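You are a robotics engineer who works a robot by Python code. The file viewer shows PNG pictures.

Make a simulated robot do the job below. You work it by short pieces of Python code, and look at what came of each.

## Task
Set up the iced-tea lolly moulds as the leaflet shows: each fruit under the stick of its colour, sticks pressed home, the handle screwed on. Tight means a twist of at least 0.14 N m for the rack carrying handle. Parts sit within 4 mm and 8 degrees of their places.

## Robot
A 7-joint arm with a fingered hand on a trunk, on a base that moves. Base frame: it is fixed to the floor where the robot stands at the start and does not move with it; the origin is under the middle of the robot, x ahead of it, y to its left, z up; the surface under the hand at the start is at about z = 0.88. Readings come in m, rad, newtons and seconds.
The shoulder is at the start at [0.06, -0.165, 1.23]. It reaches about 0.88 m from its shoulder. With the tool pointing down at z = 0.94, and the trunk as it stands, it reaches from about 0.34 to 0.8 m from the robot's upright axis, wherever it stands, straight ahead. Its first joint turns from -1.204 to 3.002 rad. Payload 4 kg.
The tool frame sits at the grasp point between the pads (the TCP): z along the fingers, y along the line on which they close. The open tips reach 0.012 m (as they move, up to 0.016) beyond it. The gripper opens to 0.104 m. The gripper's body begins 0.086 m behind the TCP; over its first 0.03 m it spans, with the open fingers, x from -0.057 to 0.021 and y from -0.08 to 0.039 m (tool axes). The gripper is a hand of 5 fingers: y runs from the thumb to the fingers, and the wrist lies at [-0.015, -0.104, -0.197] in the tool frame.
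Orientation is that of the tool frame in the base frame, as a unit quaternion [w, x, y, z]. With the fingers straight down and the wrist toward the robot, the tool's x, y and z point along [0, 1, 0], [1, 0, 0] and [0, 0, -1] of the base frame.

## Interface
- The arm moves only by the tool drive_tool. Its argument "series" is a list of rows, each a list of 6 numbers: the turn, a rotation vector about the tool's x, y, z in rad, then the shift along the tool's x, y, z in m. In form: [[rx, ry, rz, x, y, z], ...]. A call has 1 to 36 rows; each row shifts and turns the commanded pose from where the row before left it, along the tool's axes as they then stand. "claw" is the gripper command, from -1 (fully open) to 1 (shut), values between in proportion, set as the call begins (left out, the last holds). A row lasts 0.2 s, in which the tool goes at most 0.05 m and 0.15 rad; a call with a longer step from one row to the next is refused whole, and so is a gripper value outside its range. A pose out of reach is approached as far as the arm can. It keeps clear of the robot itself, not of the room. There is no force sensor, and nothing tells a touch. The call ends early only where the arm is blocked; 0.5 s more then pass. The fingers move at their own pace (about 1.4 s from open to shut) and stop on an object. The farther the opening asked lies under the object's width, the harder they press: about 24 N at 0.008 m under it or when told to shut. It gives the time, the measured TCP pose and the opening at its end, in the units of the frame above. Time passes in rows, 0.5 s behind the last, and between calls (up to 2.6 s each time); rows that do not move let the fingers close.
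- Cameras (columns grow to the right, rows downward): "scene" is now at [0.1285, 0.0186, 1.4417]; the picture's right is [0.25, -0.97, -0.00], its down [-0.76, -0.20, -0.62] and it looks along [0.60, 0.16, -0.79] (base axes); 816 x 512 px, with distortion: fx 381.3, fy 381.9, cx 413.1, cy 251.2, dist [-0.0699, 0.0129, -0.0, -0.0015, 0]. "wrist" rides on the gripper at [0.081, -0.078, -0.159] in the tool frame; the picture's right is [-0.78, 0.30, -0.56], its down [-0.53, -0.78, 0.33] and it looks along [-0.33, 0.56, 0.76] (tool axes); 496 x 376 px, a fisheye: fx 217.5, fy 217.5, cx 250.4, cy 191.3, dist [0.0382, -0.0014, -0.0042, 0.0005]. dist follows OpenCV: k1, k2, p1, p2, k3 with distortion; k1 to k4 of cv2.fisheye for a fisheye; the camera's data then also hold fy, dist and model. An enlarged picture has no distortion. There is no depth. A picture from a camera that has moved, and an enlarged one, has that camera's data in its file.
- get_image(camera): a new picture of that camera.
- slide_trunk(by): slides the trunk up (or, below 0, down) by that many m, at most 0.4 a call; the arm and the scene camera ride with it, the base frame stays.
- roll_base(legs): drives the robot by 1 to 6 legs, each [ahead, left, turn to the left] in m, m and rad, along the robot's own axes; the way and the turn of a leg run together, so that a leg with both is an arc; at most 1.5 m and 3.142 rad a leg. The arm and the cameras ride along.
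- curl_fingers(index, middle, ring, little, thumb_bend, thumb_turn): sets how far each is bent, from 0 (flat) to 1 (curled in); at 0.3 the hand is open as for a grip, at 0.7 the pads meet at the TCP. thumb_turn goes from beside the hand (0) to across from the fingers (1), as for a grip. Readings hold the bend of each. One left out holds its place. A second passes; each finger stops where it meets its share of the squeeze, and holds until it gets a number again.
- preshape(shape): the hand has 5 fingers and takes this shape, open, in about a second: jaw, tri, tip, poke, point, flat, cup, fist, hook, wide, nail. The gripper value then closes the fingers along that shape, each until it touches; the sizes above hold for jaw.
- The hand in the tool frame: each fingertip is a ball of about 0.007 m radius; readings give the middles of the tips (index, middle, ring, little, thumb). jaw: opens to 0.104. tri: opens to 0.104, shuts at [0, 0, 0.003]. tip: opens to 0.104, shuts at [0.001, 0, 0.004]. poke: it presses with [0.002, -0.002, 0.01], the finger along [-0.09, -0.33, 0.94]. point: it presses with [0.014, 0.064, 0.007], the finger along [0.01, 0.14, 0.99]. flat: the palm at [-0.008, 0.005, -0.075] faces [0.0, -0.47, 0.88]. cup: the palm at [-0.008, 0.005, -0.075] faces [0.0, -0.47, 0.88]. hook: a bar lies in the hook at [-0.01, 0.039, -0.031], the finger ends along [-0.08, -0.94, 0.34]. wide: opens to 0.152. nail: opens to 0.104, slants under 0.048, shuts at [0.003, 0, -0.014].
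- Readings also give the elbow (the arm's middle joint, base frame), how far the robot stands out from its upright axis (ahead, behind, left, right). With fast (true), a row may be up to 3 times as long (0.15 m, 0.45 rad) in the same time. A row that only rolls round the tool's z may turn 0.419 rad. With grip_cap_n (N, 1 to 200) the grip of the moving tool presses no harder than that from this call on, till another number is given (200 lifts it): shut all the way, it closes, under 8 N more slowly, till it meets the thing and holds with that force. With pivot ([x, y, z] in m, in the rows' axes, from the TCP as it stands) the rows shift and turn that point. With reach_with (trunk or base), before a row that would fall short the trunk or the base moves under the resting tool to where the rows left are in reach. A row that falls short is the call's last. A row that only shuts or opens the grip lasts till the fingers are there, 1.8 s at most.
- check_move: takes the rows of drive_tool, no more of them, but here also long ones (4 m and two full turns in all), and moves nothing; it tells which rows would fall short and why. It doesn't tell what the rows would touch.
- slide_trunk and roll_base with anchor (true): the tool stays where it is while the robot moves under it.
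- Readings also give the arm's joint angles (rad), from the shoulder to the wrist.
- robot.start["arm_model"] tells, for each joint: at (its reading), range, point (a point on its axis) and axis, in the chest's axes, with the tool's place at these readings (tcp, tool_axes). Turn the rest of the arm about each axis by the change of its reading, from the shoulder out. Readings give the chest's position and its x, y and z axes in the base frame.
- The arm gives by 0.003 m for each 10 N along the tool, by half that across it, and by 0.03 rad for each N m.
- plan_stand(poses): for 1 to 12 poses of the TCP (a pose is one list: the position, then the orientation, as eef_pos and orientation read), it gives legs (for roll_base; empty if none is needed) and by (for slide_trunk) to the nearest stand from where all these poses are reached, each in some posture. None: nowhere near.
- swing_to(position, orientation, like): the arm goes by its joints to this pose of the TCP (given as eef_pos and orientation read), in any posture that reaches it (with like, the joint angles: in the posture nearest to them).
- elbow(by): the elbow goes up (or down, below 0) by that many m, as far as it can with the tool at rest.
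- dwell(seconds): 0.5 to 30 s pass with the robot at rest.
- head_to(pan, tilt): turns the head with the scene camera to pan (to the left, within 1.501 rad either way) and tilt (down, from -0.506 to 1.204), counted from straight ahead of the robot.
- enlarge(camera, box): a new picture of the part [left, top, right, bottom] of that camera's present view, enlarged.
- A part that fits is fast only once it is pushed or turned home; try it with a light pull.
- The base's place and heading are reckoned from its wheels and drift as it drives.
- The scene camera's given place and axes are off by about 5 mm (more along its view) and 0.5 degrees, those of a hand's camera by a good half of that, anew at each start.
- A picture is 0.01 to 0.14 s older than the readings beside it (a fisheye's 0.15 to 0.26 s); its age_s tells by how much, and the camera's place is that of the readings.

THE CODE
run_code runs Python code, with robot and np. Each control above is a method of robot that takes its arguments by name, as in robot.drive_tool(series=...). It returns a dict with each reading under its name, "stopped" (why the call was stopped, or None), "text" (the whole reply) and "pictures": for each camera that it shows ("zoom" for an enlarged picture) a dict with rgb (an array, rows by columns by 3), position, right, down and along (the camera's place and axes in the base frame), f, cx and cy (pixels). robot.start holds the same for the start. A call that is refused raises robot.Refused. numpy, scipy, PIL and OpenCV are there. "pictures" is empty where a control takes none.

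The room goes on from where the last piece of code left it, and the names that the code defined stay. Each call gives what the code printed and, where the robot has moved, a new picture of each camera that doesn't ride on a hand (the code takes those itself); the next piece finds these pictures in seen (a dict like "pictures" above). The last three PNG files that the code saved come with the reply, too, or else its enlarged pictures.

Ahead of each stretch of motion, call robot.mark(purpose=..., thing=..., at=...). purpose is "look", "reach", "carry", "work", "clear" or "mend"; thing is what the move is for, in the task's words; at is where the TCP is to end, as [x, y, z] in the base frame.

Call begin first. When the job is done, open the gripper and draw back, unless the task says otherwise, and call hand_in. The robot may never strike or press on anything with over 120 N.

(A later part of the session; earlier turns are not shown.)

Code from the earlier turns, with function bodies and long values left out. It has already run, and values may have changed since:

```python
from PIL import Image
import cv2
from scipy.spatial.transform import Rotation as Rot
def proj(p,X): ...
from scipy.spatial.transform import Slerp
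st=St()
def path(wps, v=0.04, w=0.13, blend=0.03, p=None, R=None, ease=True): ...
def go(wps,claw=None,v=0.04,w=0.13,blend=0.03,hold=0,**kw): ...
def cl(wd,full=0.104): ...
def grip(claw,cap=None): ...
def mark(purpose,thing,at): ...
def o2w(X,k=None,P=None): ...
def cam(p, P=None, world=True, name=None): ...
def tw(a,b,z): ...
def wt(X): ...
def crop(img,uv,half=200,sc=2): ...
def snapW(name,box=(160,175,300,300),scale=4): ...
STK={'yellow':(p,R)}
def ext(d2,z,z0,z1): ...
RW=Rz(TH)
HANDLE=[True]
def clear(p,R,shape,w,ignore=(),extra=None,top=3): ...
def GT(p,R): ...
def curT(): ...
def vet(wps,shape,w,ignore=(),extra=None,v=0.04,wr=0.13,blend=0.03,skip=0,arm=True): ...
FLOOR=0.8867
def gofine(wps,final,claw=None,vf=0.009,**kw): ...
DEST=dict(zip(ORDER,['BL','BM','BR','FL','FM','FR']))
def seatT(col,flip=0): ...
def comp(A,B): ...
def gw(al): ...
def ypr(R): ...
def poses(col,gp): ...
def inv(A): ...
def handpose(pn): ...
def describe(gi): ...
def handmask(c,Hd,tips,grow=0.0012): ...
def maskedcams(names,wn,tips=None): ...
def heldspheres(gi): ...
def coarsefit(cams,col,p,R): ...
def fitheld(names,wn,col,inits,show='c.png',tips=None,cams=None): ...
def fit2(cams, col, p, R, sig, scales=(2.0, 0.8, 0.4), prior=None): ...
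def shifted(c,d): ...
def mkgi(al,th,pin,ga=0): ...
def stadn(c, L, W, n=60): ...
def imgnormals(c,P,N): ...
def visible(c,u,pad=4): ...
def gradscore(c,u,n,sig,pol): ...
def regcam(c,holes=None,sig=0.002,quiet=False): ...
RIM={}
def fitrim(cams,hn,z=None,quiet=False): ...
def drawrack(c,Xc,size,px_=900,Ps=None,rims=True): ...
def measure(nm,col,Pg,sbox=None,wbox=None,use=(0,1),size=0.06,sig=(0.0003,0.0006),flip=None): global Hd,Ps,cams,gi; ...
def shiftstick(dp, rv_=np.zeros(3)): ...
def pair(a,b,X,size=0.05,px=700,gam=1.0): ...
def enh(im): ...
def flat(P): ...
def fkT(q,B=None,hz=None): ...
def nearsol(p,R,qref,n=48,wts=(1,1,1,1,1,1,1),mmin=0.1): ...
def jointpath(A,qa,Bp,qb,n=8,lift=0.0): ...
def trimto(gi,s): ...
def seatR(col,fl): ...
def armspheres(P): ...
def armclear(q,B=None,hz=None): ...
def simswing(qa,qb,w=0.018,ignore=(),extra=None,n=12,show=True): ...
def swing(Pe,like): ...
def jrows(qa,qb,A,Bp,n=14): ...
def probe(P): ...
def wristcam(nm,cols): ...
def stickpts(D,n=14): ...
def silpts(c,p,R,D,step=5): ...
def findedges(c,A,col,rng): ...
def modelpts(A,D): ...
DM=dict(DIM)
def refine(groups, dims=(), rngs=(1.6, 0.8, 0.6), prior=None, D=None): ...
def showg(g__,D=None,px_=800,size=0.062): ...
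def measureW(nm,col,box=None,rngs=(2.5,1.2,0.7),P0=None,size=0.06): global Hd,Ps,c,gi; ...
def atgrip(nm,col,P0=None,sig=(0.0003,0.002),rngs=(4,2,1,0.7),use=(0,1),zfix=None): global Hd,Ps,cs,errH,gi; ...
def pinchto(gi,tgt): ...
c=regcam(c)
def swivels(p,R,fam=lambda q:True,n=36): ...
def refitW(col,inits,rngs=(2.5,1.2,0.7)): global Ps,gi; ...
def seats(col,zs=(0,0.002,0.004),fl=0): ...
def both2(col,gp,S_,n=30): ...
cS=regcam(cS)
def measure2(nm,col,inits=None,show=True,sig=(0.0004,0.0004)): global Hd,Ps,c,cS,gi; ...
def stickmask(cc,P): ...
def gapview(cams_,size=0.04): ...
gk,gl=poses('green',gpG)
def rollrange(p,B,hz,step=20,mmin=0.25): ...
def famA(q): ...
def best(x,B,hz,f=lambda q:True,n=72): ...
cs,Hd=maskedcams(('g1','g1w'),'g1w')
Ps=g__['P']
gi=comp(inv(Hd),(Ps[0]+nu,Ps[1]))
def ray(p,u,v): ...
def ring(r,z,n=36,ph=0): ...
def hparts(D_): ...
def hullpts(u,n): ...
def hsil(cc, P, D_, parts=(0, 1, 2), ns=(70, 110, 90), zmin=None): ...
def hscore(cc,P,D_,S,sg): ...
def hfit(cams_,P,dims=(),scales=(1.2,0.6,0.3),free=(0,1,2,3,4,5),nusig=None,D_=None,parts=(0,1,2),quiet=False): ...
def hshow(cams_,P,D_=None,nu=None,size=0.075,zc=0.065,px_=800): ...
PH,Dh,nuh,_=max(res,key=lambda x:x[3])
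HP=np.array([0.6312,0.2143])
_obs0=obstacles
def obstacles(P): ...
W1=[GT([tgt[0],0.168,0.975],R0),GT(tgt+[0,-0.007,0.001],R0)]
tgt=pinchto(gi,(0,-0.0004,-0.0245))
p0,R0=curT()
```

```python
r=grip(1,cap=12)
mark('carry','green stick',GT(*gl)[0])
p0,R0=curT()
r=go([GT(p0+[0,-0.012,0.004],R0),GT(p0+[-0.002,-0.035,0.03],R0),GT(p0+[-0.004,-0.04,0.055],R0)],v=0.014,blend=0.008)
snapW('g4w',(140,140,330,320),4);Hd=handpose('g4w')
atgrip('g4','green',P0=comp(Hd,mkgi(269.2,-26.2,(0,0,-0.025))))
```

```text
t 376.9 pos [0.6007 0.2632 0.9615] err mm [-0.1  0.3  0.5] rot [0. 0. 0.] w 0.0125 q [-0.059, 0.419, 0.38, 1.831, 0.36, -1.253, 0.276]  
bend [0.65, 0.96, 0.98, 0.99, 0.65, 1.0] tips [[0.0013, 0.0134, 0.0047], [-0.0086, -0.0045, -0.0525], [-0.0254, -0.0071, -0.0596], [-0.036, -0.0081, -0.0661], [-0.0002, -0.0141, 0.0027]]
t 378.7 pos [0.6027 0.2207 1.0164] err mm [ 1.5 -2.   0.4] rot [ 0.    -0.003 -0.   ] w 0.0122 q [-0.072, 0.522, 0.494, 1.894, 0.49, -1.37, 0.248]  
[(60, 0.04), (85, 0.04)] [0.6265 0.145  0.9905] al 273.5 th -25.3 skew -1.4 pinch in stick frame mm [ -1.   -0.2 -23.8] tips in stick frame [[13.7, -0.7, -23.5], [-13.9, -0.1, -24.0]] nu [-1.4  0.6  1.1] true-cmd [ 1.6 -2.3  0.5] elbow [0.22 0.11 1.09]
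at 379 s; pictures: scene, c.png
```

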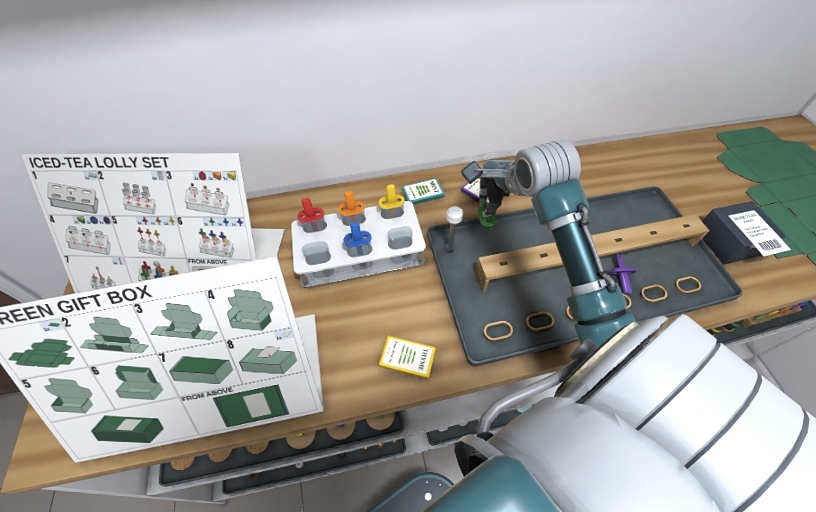

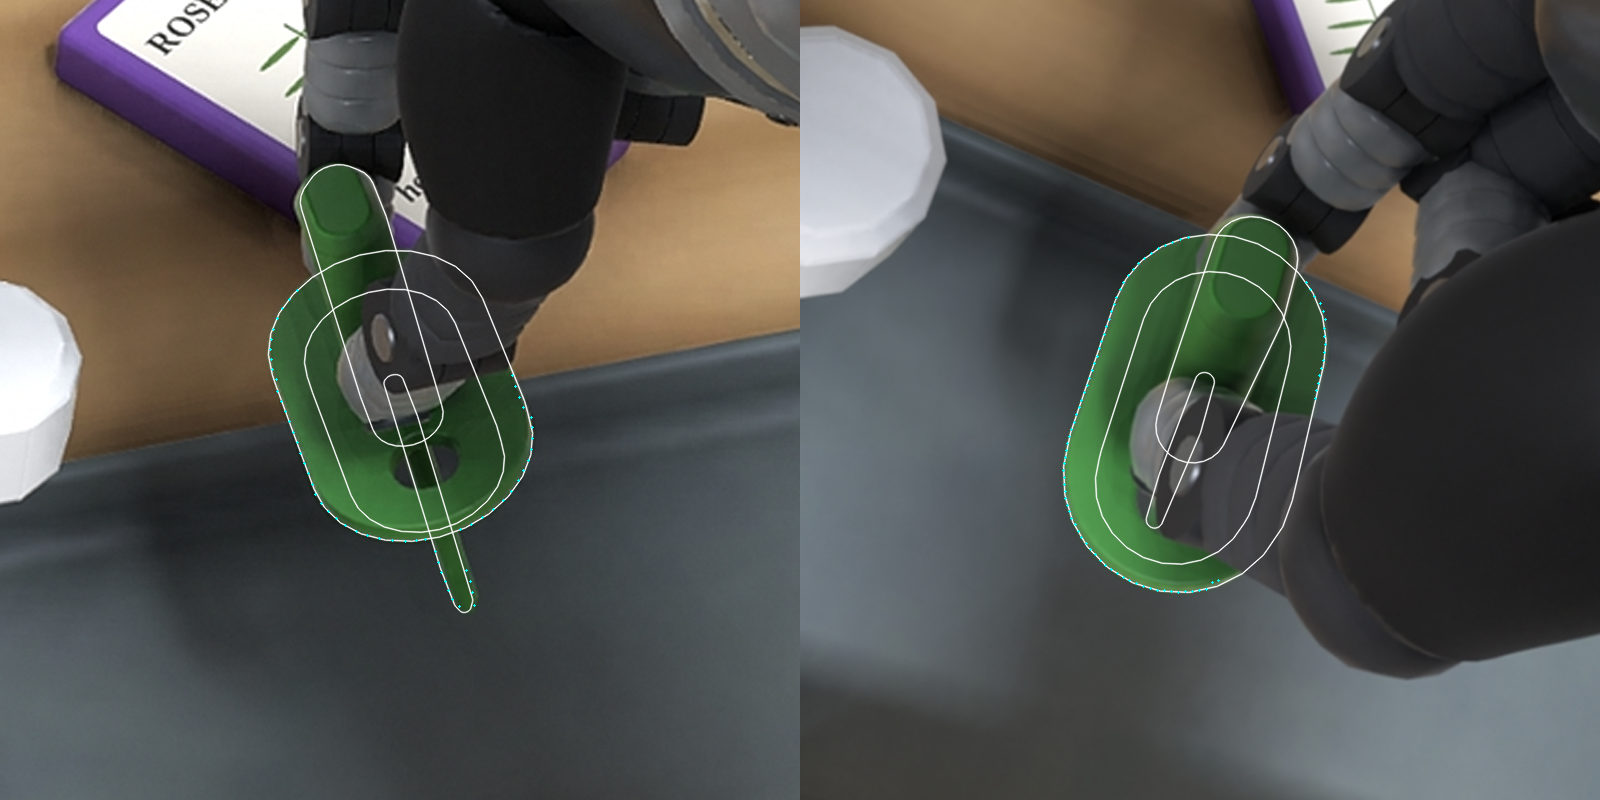

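```python
pl,Rl=comp(seatR('green',0),inv(gi));ex=heldspheres(gi);print(pl,ypr(Rl),clear(pl,Rl,'tip',0.034,ignore=('green stick',)))
STK.pop('green',None)
for s_ in swivels(pl+[0,0,0.03],Rl,lambda q:True,24): print(s_)
p0,R0=curT();sl=Slerp([0,1],Rot.from_matrix([R0,Rl]))
W1=[GT([0.62,0.165,1.115],sl(0.1).as_matrix()),GT([0.605,0.33,1.13],sl(0.55).as_matrix()),GT(pl+[-0.005,-0.02,0.115],sl(0.95).as_matrix()),GT(pl+[0,0,0.068],Rl)]
W2=[GT(pl+[0,0,0.03],Rl)]
vet(W1+W2,'tip',0.016,extra=ex,ignore=('mould FL',))
print(probe(path(W1+W2)))
```

```text
[0.6362 0.4953 1.0041] (87, 25, -2) [(8.2, 'red stick', 'little'), (15.3, 'mould FL', 'thumb'), (31.1, 'blue stick', 'thumb')]
([1.23, -0.29, 1.5, 0.97, 2.4, 1.92, 1.5], [0.42, 0.46, 1.27], (74, 'leaflet2'))
([1.23, -0.29, 1.5, 0.97, -0.75, -1.92, -1.64], [0.42, 0.46, 1.27], (74, 'leaflet2'))
([1.36, -0.28, 1.77, 0.97, 2.14, 1.82, 1.41], [0.43, 0.46, 1.31], (94, 'leaflet2'))
([1.36, -0.28, 1.77, 0.97, -1.0, -1.82, -1.73], [0.43, 0.46, 1.31], (94, 'leaflet2'))
([1.47, -0.24, 2.03, 0.97, 1.9, 1.71, 1.36], [0.45, 0.46, 1.34], (119, 'leaflet2'))
([1.47, -0.24, 2.03, 0.97, -1.24, -1.71, -1.78], [0.45, 0.46, 1.34], (119, 'leaflet2'))
([1.57, -0.18, 2.29, 0.97, 1.67, 1.59, 1.33], [0.46, 0.44, 1.37], (145, 'leaflet2'))
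([1.57, -0.18, 2.29, 0.97, -1.47, -1.59, -1.81], [0.46, 0.44, 1.37], (145, 'leaflet2'))
([1.65, -0.09, 2.53, 0.97, 1.44, 1.46, 1.34], [0.47, 0.42, 1.39], (159, 'orange stick'))
([1.65, -0.09, 2.53, 0.97, -1.7, -1.46, -1.81], [0.47, 0.42, 1.39], (159, 'orange stick'))
([1.66, 0.47, -2.55, 0.97, 0.11, 1.04, 1.78], [0.5, 0.25, 1.39], (159, 'yellow stick'))
([1.57, 0.55, -2.28, 0.97, -0.2, 1.05, 1.92], [0.5, 0.23, 1.37], (155, 'yellow stick'))
([1.45, 0.62, -1.97, 0.97, -0.49, 1.09, 2.06], [0.49, 0.21, 1.34], (150, 'yellow stick'))
([1.45, 0.62, -1.97, 0.97, 2.65, -1.09, -1.08], [0.49, 0.21, 1.34], (150, 'yellow stick'))
([1.31, 0.65, -1.66, 0.97, -0.77, 1.16, 2.17], [0.48, 0.2, 1.3], (146, 'yellow stick'))
([1.31, 0.65, -1.66, 0.97, 2.37, -1.16, -0.97], [0.48, 0.2, 1.3], (146, 'yellow stick'))
([1.16, 0.64, -1.34, 0.97, -1.03, 1.26, 2.25], [0.47, 0.2, 1.27], (141, 'yellow stick'))
([1.16, 0.64, -1.34, 0.97, 2.11, -1.26, -0.89], [0.47, 0.2, 1.27], (141, 'yellow stick'))
([1.03, 0.59, -1.02, 0.97, -1.27, 1.38, 2.31], [0.46, 0.2, 1.24], (136, 'yellow stick'))
([1.03, 0.59, -1.02, 0.97, 1.87, -1.38, -0.84], [0.46, 0.2, 1.24], (136, 'yellow stick'))
([0.92, 0.52, -0.73, 0.97, -1.5, 1.5, 2.33], [0.45, 0.22, 1.21], (132, 'yellow stick'))
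([0.92, 0.52, -0.73, 0.97, 1.64, -1.5, -0.81], [0.45, 0.22, 1.21], (132, 'yellow stick'))
([0.85, 0.42, -0.47, 0.97, -1.73, 1.62, 2.32], [0.44, 0.24, 1.18], (130, 'yellow stick'))
([0.85, 0.42, -0.47, 0.97, 1.41, -1.62, -0.82], [0.44, 0.24, 1.18], (130, 'yellow stick'))
([0.8, 0.31, -0.22, 0.97, -1.97, 1.74, 2.29], [0.43, 0.27, 1.17], (126, 'blue stick'))
([0.8, 0.31, -0.22, 0.97, 1.17, -1.74, -0.85], [0.43, 0.27, 1.17], (126, 'blue stick'))
([0.79, 0.19, 0.02, 0.97, -2.21, 1.85, 2.22], [0.42, 0.31, 1.16], (121, 'blue stick'))
([0.79, 0.19, 0.02, 0.97, 0.93, -1.85, -0.92], [0.42, 0.31, 1.16], (121, 'blue stick'))
([0.81, 0.07, 0.25, 0.97, -2.47, 1.94, 2.13], [0.41, 0.34, 1.16], (114, 'leaflet2'))
([0.81, 0.07, 0.25, 0.97, 0.67, -1.94, -1.01], [0.41, 0.34, 1.16], (114, 'leaflet2'))
([0.85, -0.04, 0.48, 0.97, -2.75, 2.0, 2.01], [0.41, 0.38, 1.17], (90, 'leaflet2'))
([0.85, -0.04, 0.48, 0.97, 0.39, -2.01, -1.13], [0.41, 0.38, 1.17], (90, 'leaflet2'))
([1.11, -0.27, 1.23, 0.97, 2.67, 1.99, 1.61], [0.42, 0.45, 1.24], (61, 'leaflet2'))
([1.11, -0.27, 1.23, 0.97, -0.47, -1.99, -1.53], [0.42, 0.45, 1.24], (61, 'leaflet2'))
17 rows; least clearances [((10.0, 'rack', 'held'), 16), ((18.9, 'blue stick', 'held'), 11), ((24.7, 'handle', 'held'), 4)]
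every row is in reach

[(17, 'every row is in reach'), (17, 'would fall short: row 24, 25 (row 24: joint 7 at its end (1 is at the shoulder); short by 0.004 m and 0.105 ra')]
at 379 s; pictures: scene
```

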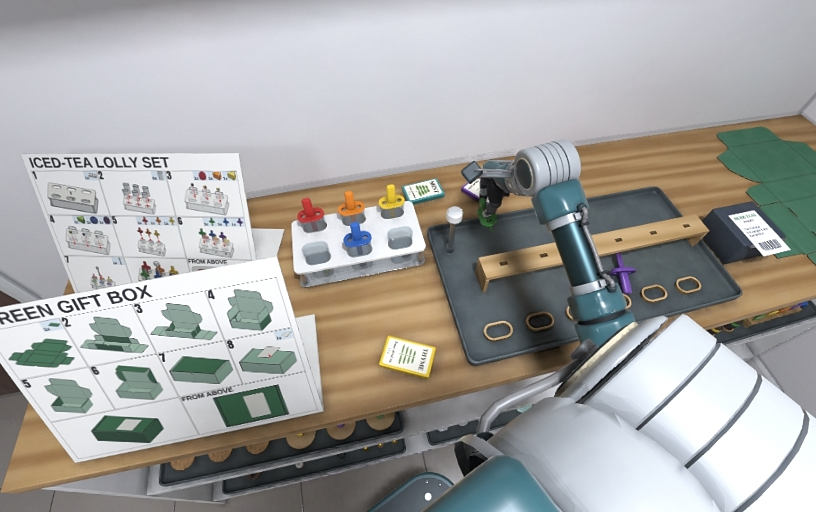

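```python
W1=[GT([0.615,0.16,1.12],sl(0.1).as_matrix()),GT([0.595,0.33,1.14],sl(0.55).as_matrix()),GT(pl+[-0.008,-0.015,0.122],sl(0.95).as_matrix()),GT(pl+[0,0,0.068],Rl)]
ok=vet(W1+W2,'tip',0.016,extra=ex,ignore=('mould FL','rack'))
if ok:
    r=gofine(W1,W2,vf=0.014)
    print(wt(o2w(r['elbow'])))
    WB2=(100,120,340,330)
    d,rv_=measure2('g5','green')
```

```text
17 rows; least clearances [((27.6, 'red stick', 'little'), 16), ((28.6, 'blue stick', 'held'), 11), ((33.2, 'handle', 'held'), 4)]
every row is in reach

t 383.0 pos [0.5732 0.5631 1.0326] err mm [-0.1  0.7 -1.5] rot [0.001 0.002 0.   ] w 0.0121 q [0.803, 0.363, -0.316, 1.002, 1.274, -1.693, -0.819]  
[0.4259 0.2591 1.1691]
cam shift mm [-1.4  0.9  2. ] pts 125 score 0.4
cam shift mm [-0.4 -0.1  1. ] pts 151 score 0.6
   [120, 68] [ 0.   1.4 29.5] [-0.6 -0.2 -2.2]
   [120, 68] [ 0.   1.4 29.6] [-0.6 -0.2 -2.2]
   [120, 66] [ 0.   1.4 29.6] [-0.6 -0.2 -2.2]
stick minus rim mm [ 0.   1.4 29.5] rot deg [-0.6 -0.2 -2.2] | al 271.5 th -25.5 skew -2.1 pinch in stick frame mm [ -1.6   0.2 -24.4]
hand true-cmd [ 0.2  1.6 -0. ] tips [[0.0013, 0.0134, 0.0047], [0.0012, -0.0137, 0.003]]
at 383 s; pictures: scene, a.png
```

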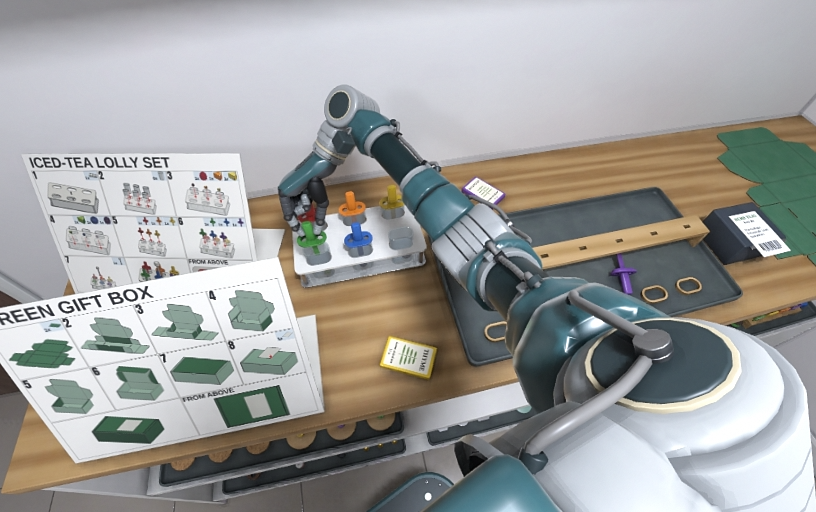

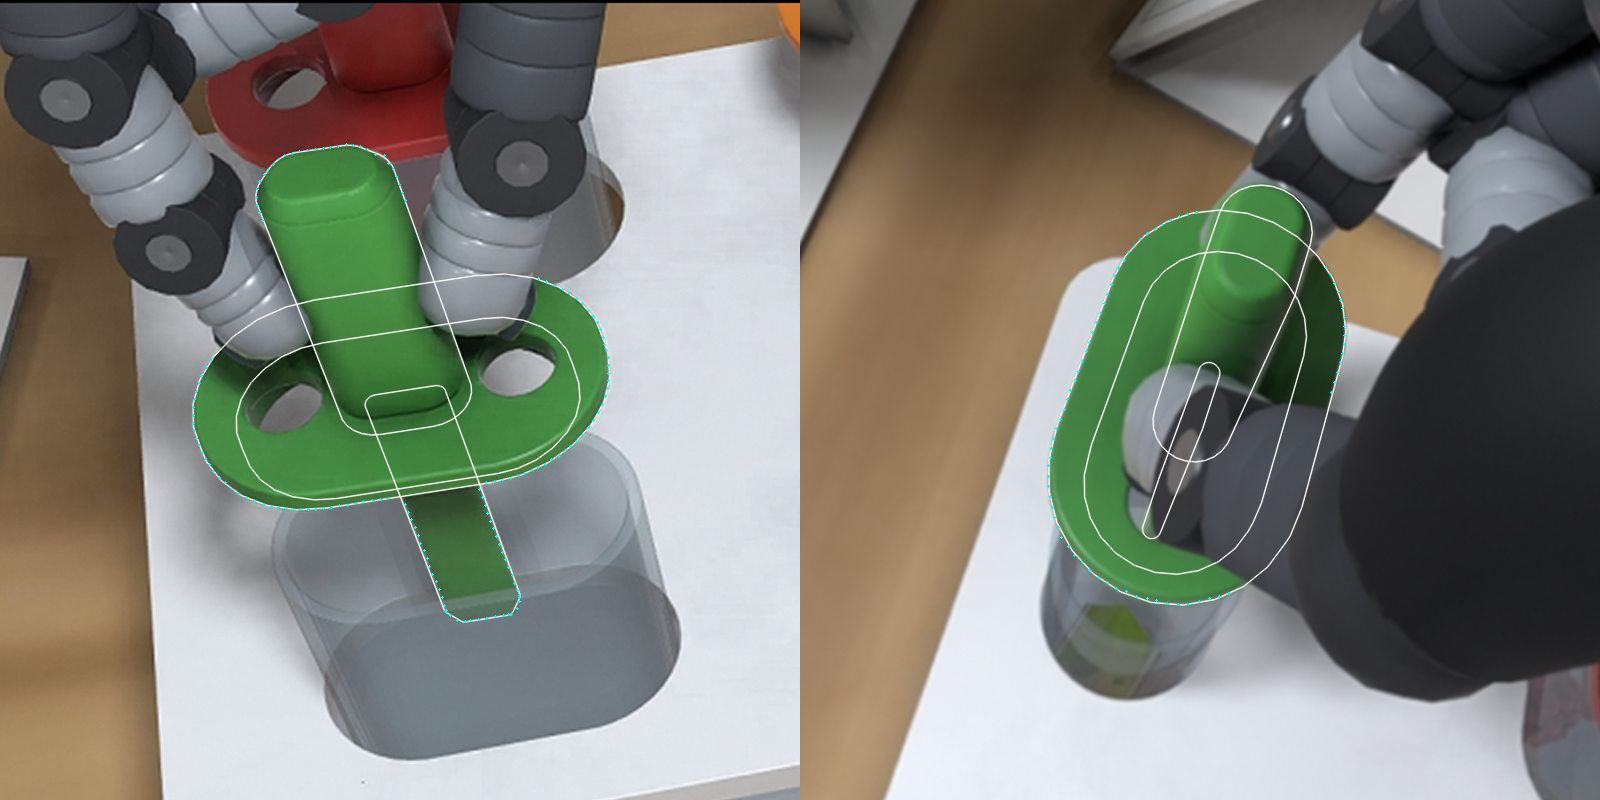

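```python
cR=dict(cS);cR['cols']=('green','red');cR.pop('occ',None);rimFL=fitrim([cR],'FL');print((wt(rimFL-RIM['FL'])*1000).round(1))
d=wt(Ps[0]-(rimFL+RIM['FL'])/2);RIM['FL']=(rimFL+RIM['FL'])/2
r=go([shiftstick(np.array([0,0,0.009])-d,-rv_)],v=0.009,w=0.03)
d,rv_=measure2('g6','green')
Image.fromarray(np.hstack([drawrack(cc,Ps[0]-[0,0,0.012],0.055,800) for cc in (cS,c)])).save('b.png')
```

```text
FL rim minus hole mm [-0.2 -0.1] score 0.73 1
[0.1 0.1 0. ]
t 384.1 pos [0.5744 0.5603 1.0134] err mm [ 0.8 -0.5 -0.2] rot [0.002 0.002 0.   ] w 0.0121 q [0.812, 0.351, -0.328, 0.922, 1.278, -1.686, -0.909]  
cam shift mm [ 3.5 -0.3 -5.6] pts 122 score 0.34
cam shift mm [0.1 0.2 0.3] pts 138 score 0.55
   [100, 53] [ 3.1 -0.4  5.3] [-0.1  0.3  0.3]
   [101, 53] [ 3.1 -0.5  5.3] [-0.1  0.3  0.3]
   [100, 52] [ 3.2 -0.3  4.9] [-0.2  0.6  0.2]
stick minus rim mm [ 3.1 -0.5  5.3] rot deg [-0.1  0.3  0.3] | al 271.5 th -25.2 skew -2.2 pinch in stick frame mm [ -1.4   0.1 -23.8]
hand true-cmd [ 3.2  1.  -5.2] tips [[0.0013, 0.0134, 0.0047], [0.0012, -0.0137, 0.003]]
at 384 s; pictures: scene, a.png, b.png
```

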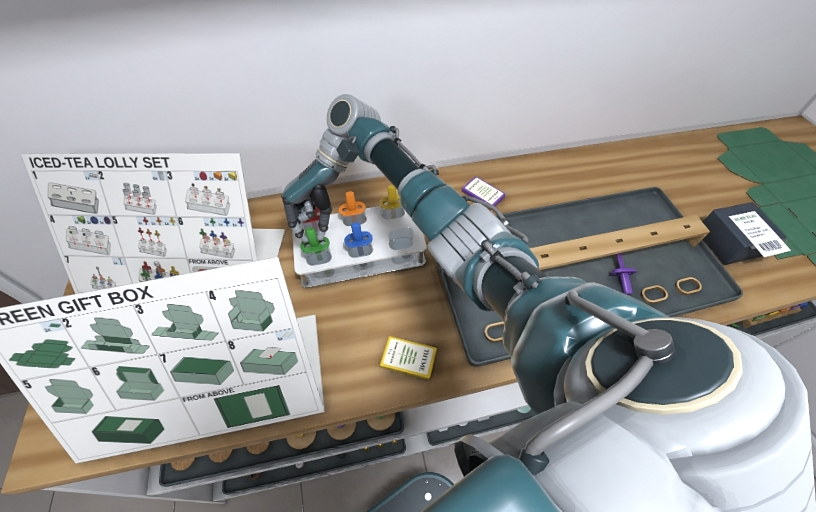

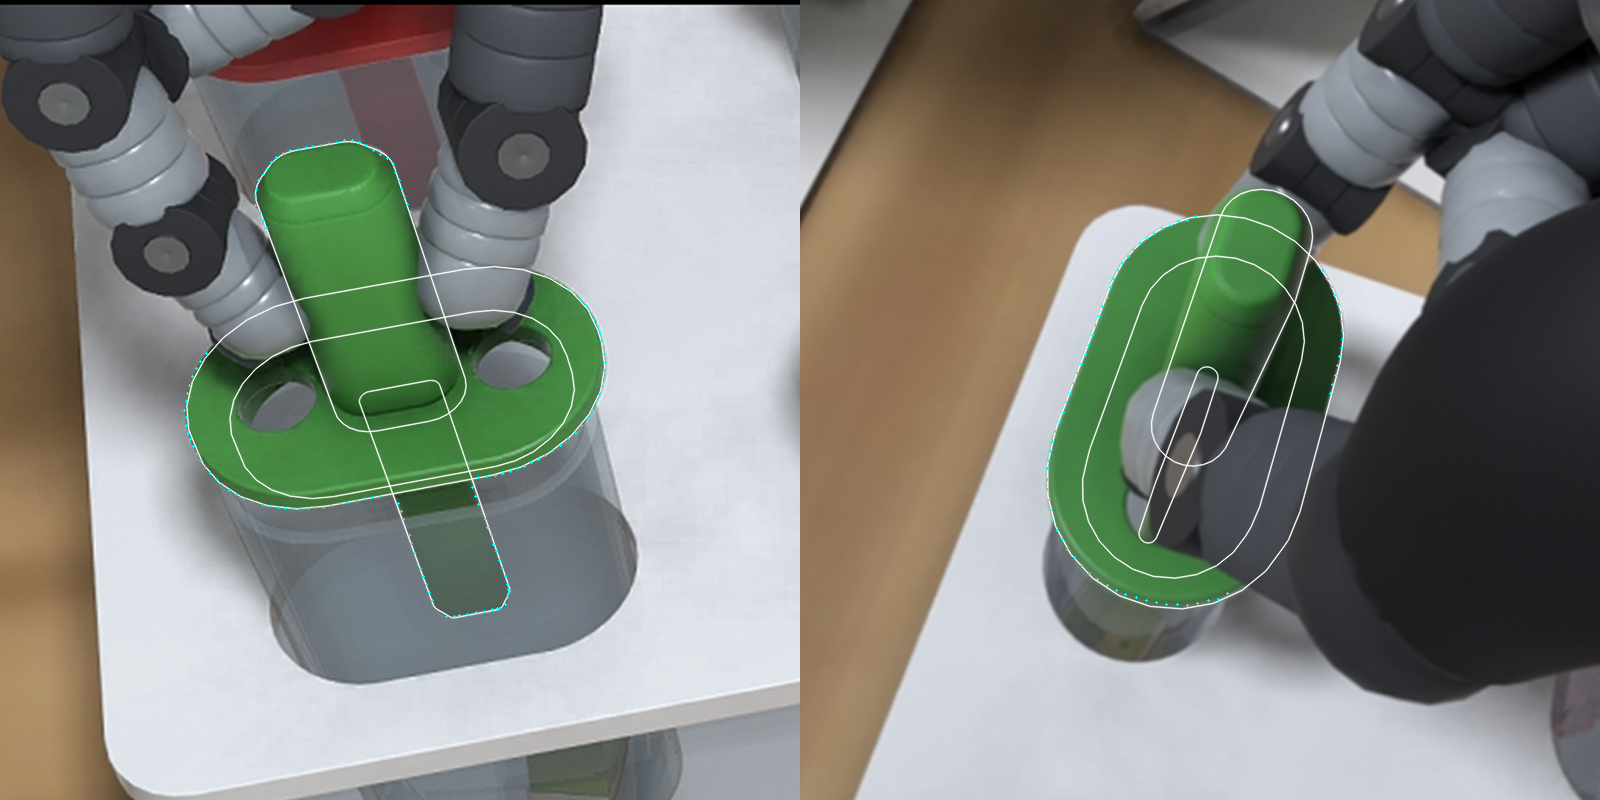

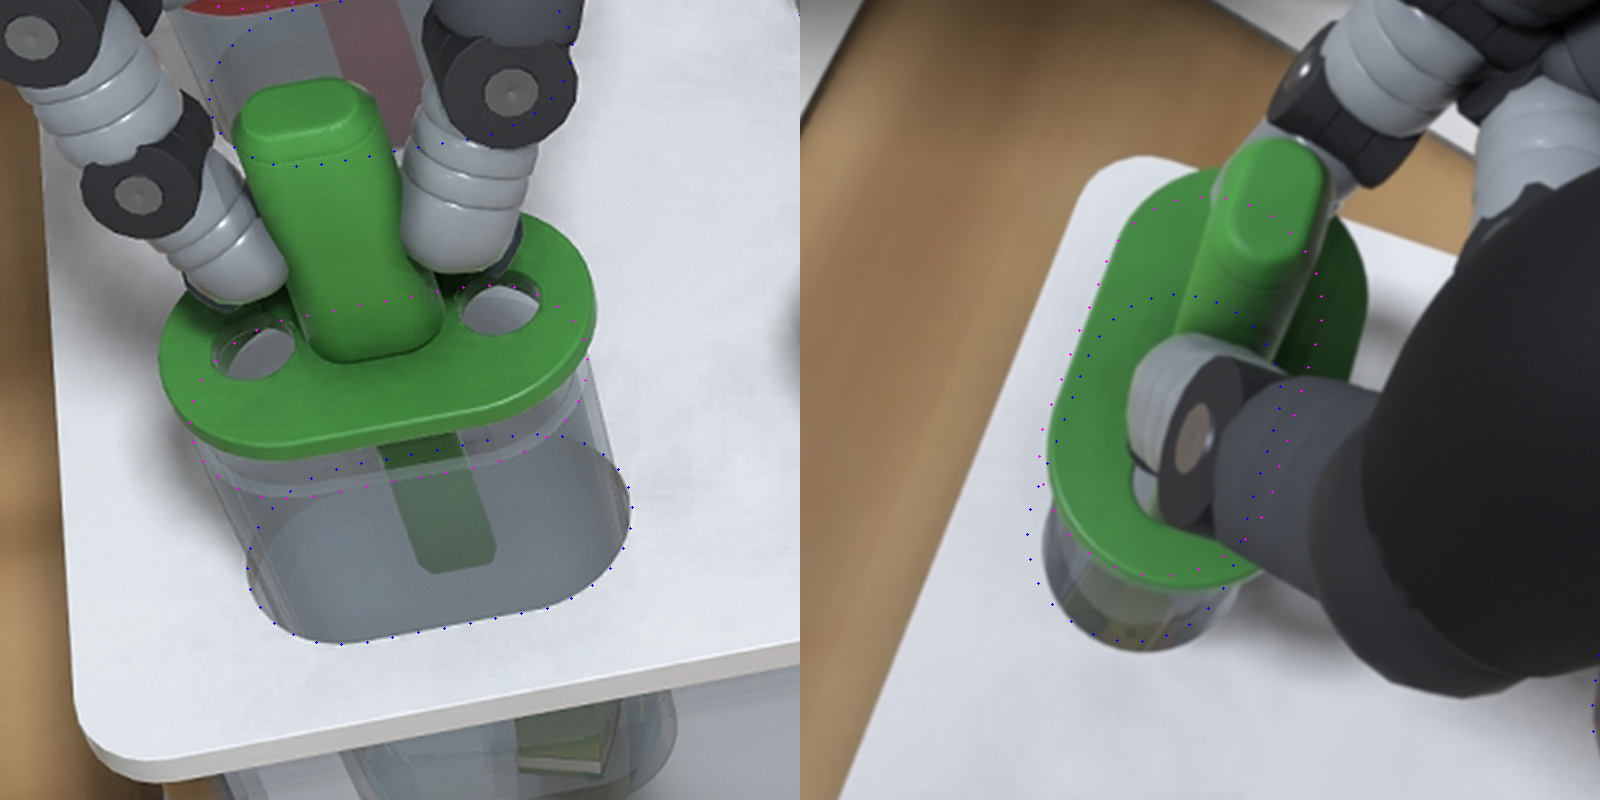

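```python
def wristcam(nm,cols,Pm=None,sig=0.0015):
    (c,),Hd=maskedcams((nm,),nm);w0=c['position'].copy();c['cols']=cols
    m0=c['mask'].copy()
    try: c['mask']=m0|cv2.dilate(stickmask(c,comp(Hd,gi)),np.ones((9,9),'uint8'))
    except Exception: pass
    for k in STK:
        if ((STK[k][0]-c['position'])@c['along'])>0.08 and wt(STK[k][0])[1]>0.3: c['mask']=c['mask']|stickmask(c,STK[k])
    c=regcam(c,sig=sig);c.pop('occ',None);Hd=(Hd[0]+c['position']-w0,Hd[1]);c['mask']=handmask(c,Hd,st.r['fingertips']);return c,Hd
def refit2(col,P_list,sig=(0.0004,0.0004)):
    global gi,Ps
    res=[];Rs=min((seatT(col,f)[1] for f in (0,1)),key=lambda S_:Rot.from_matrix(RW.T@P_list[0][1]@S_.T).magnitude())
    for P_ in P_list:
        g1,_,info=refine([dict(cams=[cS,c],col=col,P=P_,sig=sig)],rngs=(2.5,1.2,0.7));g__=g1[0];p,R=g__['P'];n=[]
        for cc,v,(A,E,px) in zip(g__['cams'],g__['nu'],g__['obs']):
            n.append(int((np.abs(((proj(cc,modelpts(A,DM)@R.T+p+v)-E)*A[:,6:8]).sum(1)/px)<0.15).sum()) if len(A) else 0)
        res.append((sum(n),g__))
    g__=max(res,key=lambda x:x[0])[1];Ps=g__['P'];gi=comp(inv(Hd),(Ps[0]+g__['nu'][1],Ps[1]))
    d=wt(Ps[0]-RIM[DEST[col]]);rv_=Rot.from_matrix(RW.T@Ps[1]@Rs.T).as_rotvec()
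    print([x[0] for x in res],'stick minus rim mm',(d*1000).round(1),'rot deg',np.degrees(rv_).round(1),'|',describe(gi),'hand true-cmd',((wt(Hd[0])-curT()[0])*1000).round(1));return d,rv_
c,Hd=wristcam('g6',('red','yellow','green','purple'))
d,rv_=refit2('green',[comp(Hd,gi)])
Image.fromarray(np.hstack([drawrack(cc,Ps[0]-[0,0,0.012],0.075,800,Ps) for cc in (cS,c)])).save('b.png')
```

```text
cam shift mm [ 1.3 -1.4  0.4] pts 42 score 0.85
[195] stick minus rim mm [ 0.7 -0.9  9.4] rot deg [-0.1  0.   0.1] | al 271.3 th -25.5 skew -2.2 pinch in stick frame mm [ -2.    0.3 -25. ] hand true-cmd [ 0.9 -0.1  0.8]
at 384 s; pictures: b.png
```

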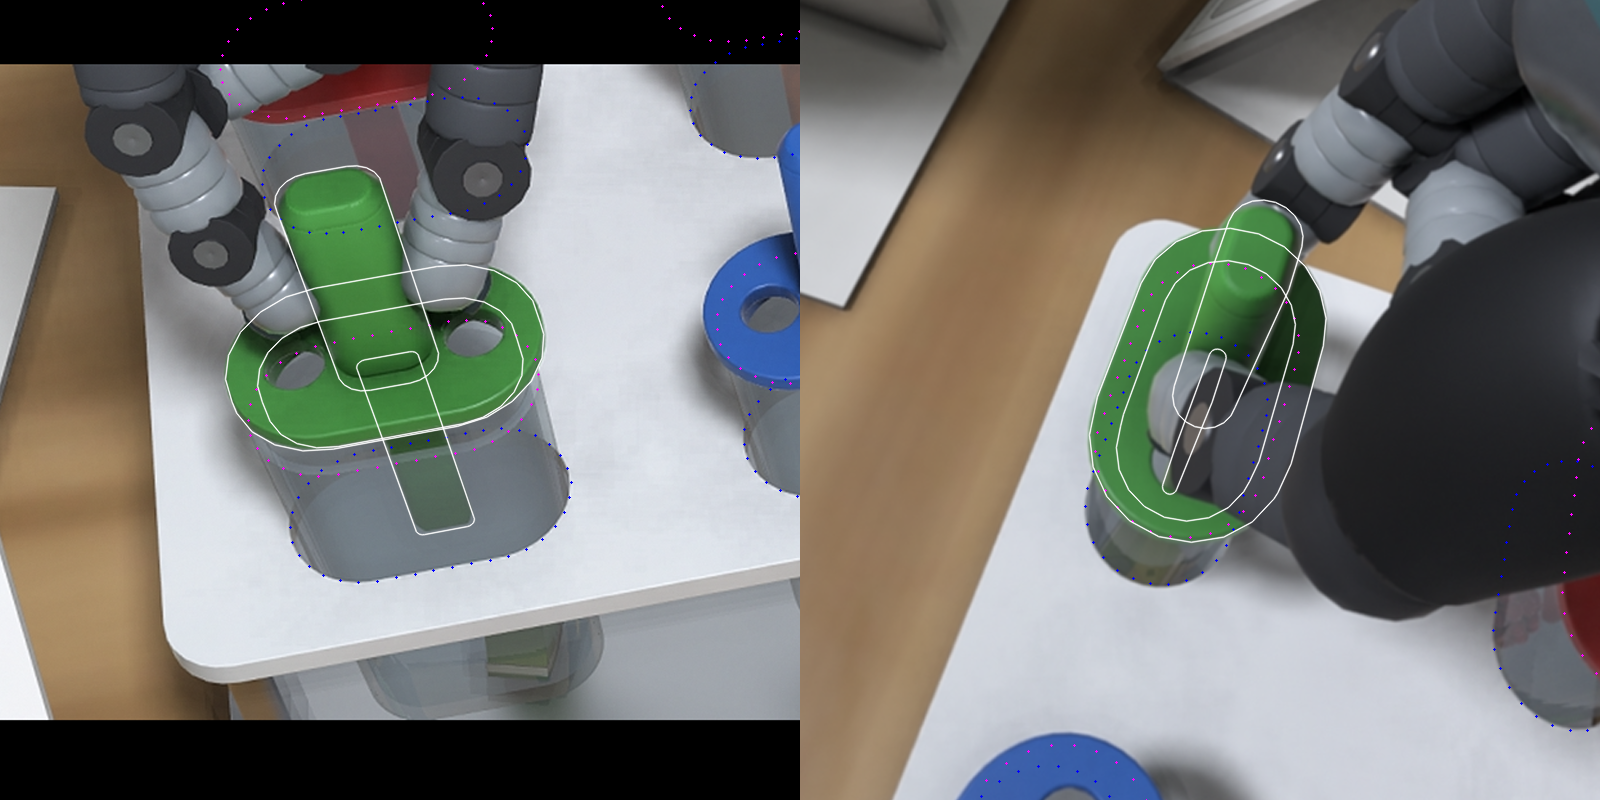

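```python
dd=d*np.array([0.85,0.85,1])
T1=shiftstick(np.array([0,0,0.0068])-dd);T2=shiftstick(np.array([0,0,0.0018])-dd)
r=go([T1,T2],v=0.0025,w=0.02,blend=0.001)
d,rv_=measure2('g7','green')
```

```text
t 385.3 pos [0.5723 0.5634 1.0079] err mm [-0.7  1.9  1.9] rot [0.002 0.002 0.002] w 0.0121 q [0.81, 0.344, -0.332, 0.904, 1.272, -1.676, -0.925]  
cam shift mm [ 1.1 -1.   0.3] pts 42 score 0.87
cam shift mm [0.  0.  0.4] pts 131 score 0.57
   [119, 63] [0.6 1.3 2.2] [-0.1 -0.1 -0. ]
   [119, 64] [0.6 1.3 2.2] [-0.1 -0.1 -0. ]
   [118, 65] [0.6 1.3 2.2] [-0.1 -0.1  0. ]
stick minus rim mm [0.6 1.3 2.2] rot deg [-0.1 -0.1 -0. ] | al 271.2 th -25.7 skew -2.2 pinch in stick frame mm [ -2.1   0.4 -25. ]
hand true-cmd [1.7 1.6 1.4] tips [[0.0013, 0.0134, 0.0047], [0.0012, -0.0137, 0.003]]
at 385 s; pictures: scene, a.png
```

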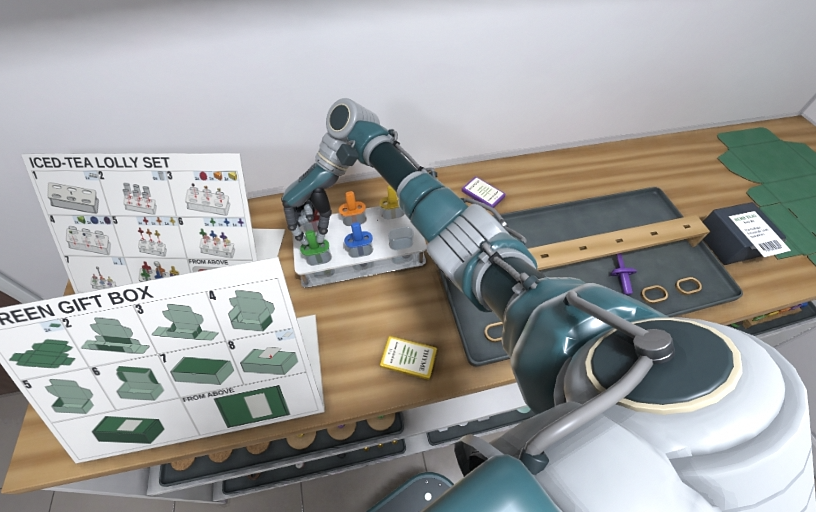

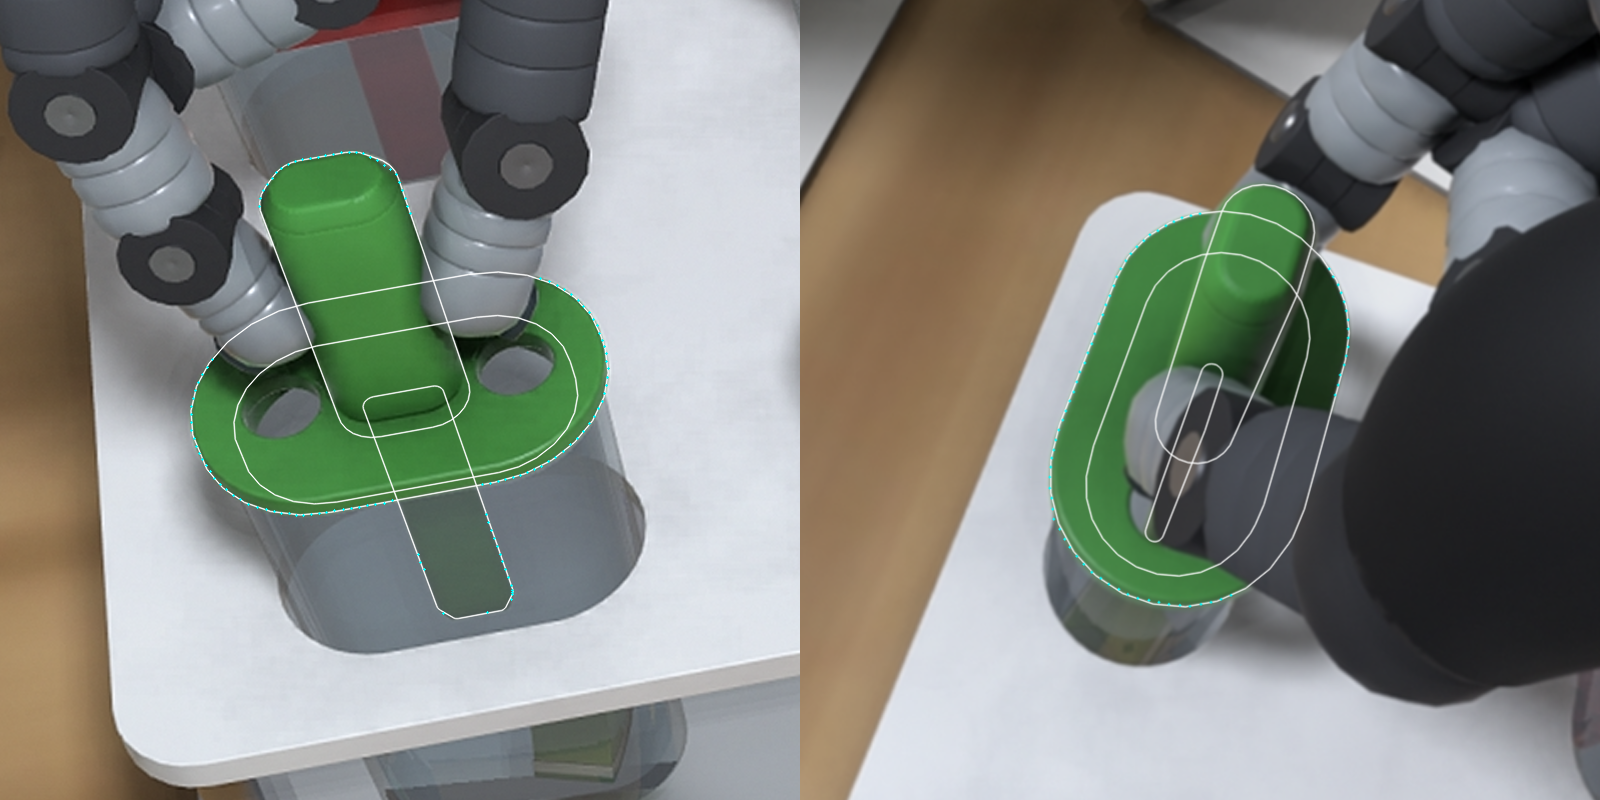

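```python
R0=curT()[1];pin=curT()[0]+np.array([-0.0003,-0.0008,-0.0018]);mark('work','green stick',GT(pin,R0)[0])
r=go([GT(pin+[0,0,-0.0065],R0)],v=0.0025,hold=1)
d,rv_=measure2('g8','green');gapview((cS,c))
```

```text
t 386.5 pos [0.5738 0.5617 1.003 ] err mm [1.1 1.  5.3] rot [ 0.008 -0.002 -0.001] w 0.0117 q [0.817, 0.339, -0.332, 0.871, 1.271, -1.665, -0.949]  
cam shift mm [-0.1 -2.1 -0.5] pts 41 score 0.84
cam shift mm [0.3 0.2 0.1] pts 131 score 0.57
   [112, 61] [ 0.7  0.8 -0.9] [-0.1  0.3 -0.2]
   [112, 62] [ 0.7  0.8 -0.9] [-0.1  0.3 -0.2]
   [114, 62] [ 0.7  0.8 -0.9] [-0.1  0.3 -0.2]
stick minus rim mm [ 0.7  0.8 -0.9] rot deg [-0.1  0.3 -0.2] | al 271.0 th -25.1 skew -2.5 pinch in stick frame mm [ -2.2   0.5 -23.6]
hand true-cmd [1.8 1.4 4.7] tips [[0.0013, 0.0134, 0.0047], [0.0023, -0.0138, 0.003]]
at 387 s; pictures: scene, a.png, b.png
```

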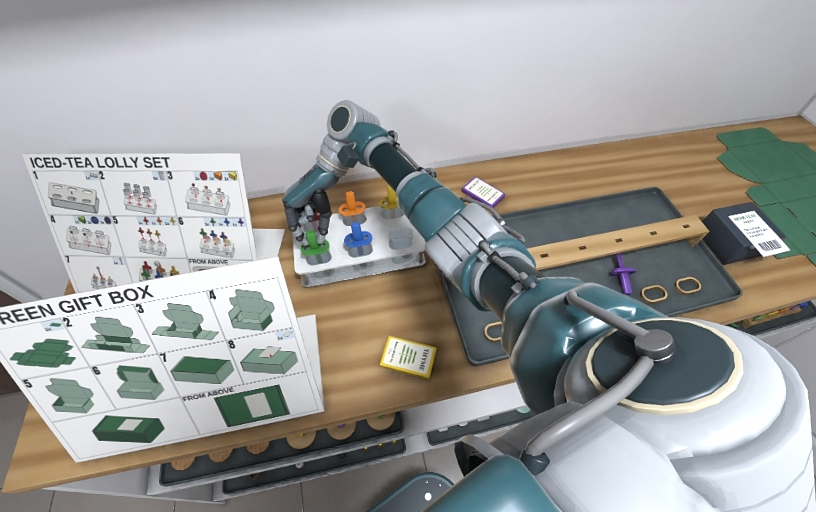

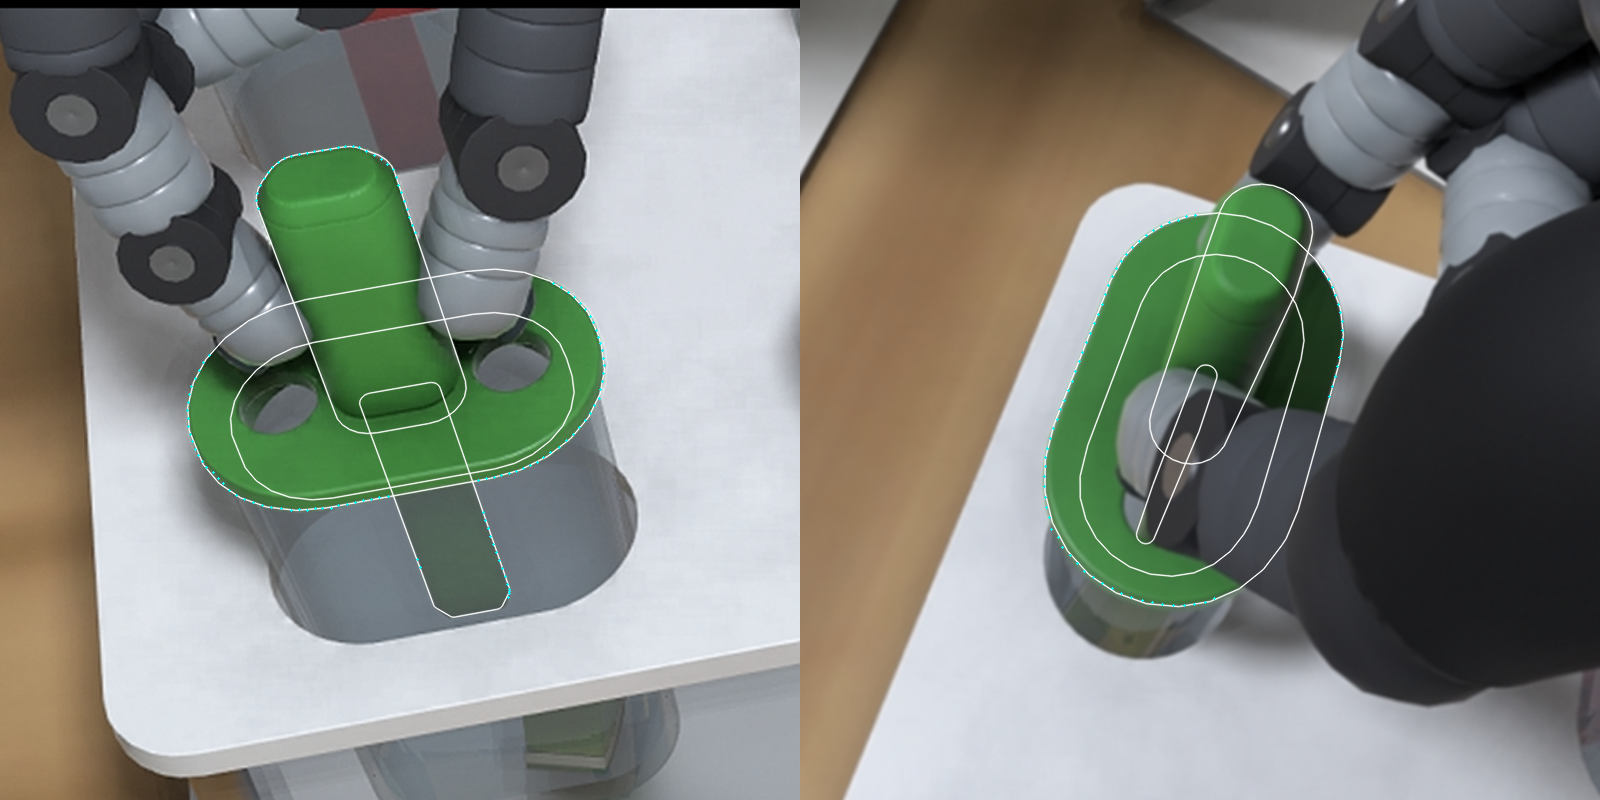

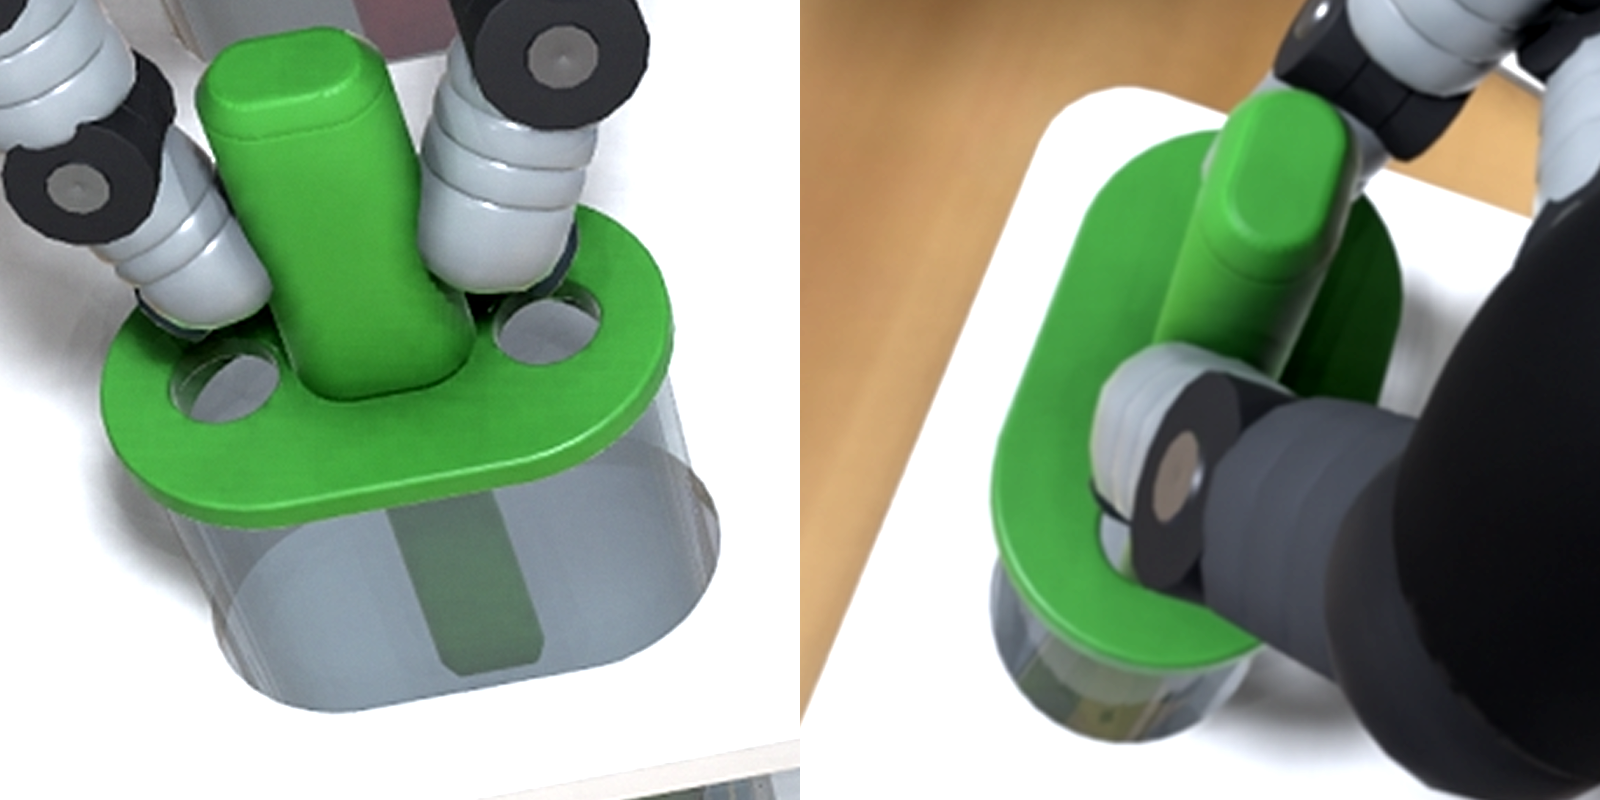

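```python
cB=cam('g8s')
r=go([GT(pin+[0,0,0.006],R0)],v=0.004)
d,rv_=measure2('g9','green')
ims=[]
for cc in (cB,cam('g9s')):
    X=tw(*(wt(RIM['FL'])+[0,0,-0.04]));px=cc['f']/((X-cc['position'])@cc['along'])/1000;half=int(0.055*px*1000);im,fm=crop(cc['rgb'],proj(cc,X)[0],half,400/half);im=cv2.resize(np.clip((im.astype(float)-20)*1.3,0,255).astype('uint8'),(800,800))
    for y in range(500,800,25): cv2.line(im,(0,y),(30,y),(255,0,0),1)
    ims.append(im)
Image.fromarray(np.hstack(ims)).save('b.png')
```

```text
t 388.0 pos [0.5738 0.562  1.009 ] err mm [ 1.1  1.3 -1.2] rot [ 0.004  0.    -0.   ] w 0.0108 q [0.813, 0.346, -0.328, 0.904, 1.272, -1.679, -0.923]  
cam shift mm [-0.6 -1.  -0.4] pts 42 score 0.92
cam shift mm [ 0.5  0.  -0.3] pts 137 score 0.56
   [126, 62] [1.7 0.5 4.4] [ 0.7 -0.1 -0.4]
   [126, 62] [1.7 0.5 4.4] [ 0.7 -0.1 -0.4]
   [126, 62] [1.7 0.5 4.4] [ 0.7 -0.1 -0.4]
stick minus rim mm [1.7 0.5 4.4] rot deg [ 0.7 -0.1 -0.4] | al 270.9 th -25.6 skew -1.4 pinch in stick frame mm [ -2.    0.4 -25.1]
hand true-cmd [ 2.5  1.2 -0.8] tips [[0.0013, 0.0134, 0.0047], [0.0013, -0.0141, 0.0036]]
at 388 s; pictures: scene, a.png, b.png
```

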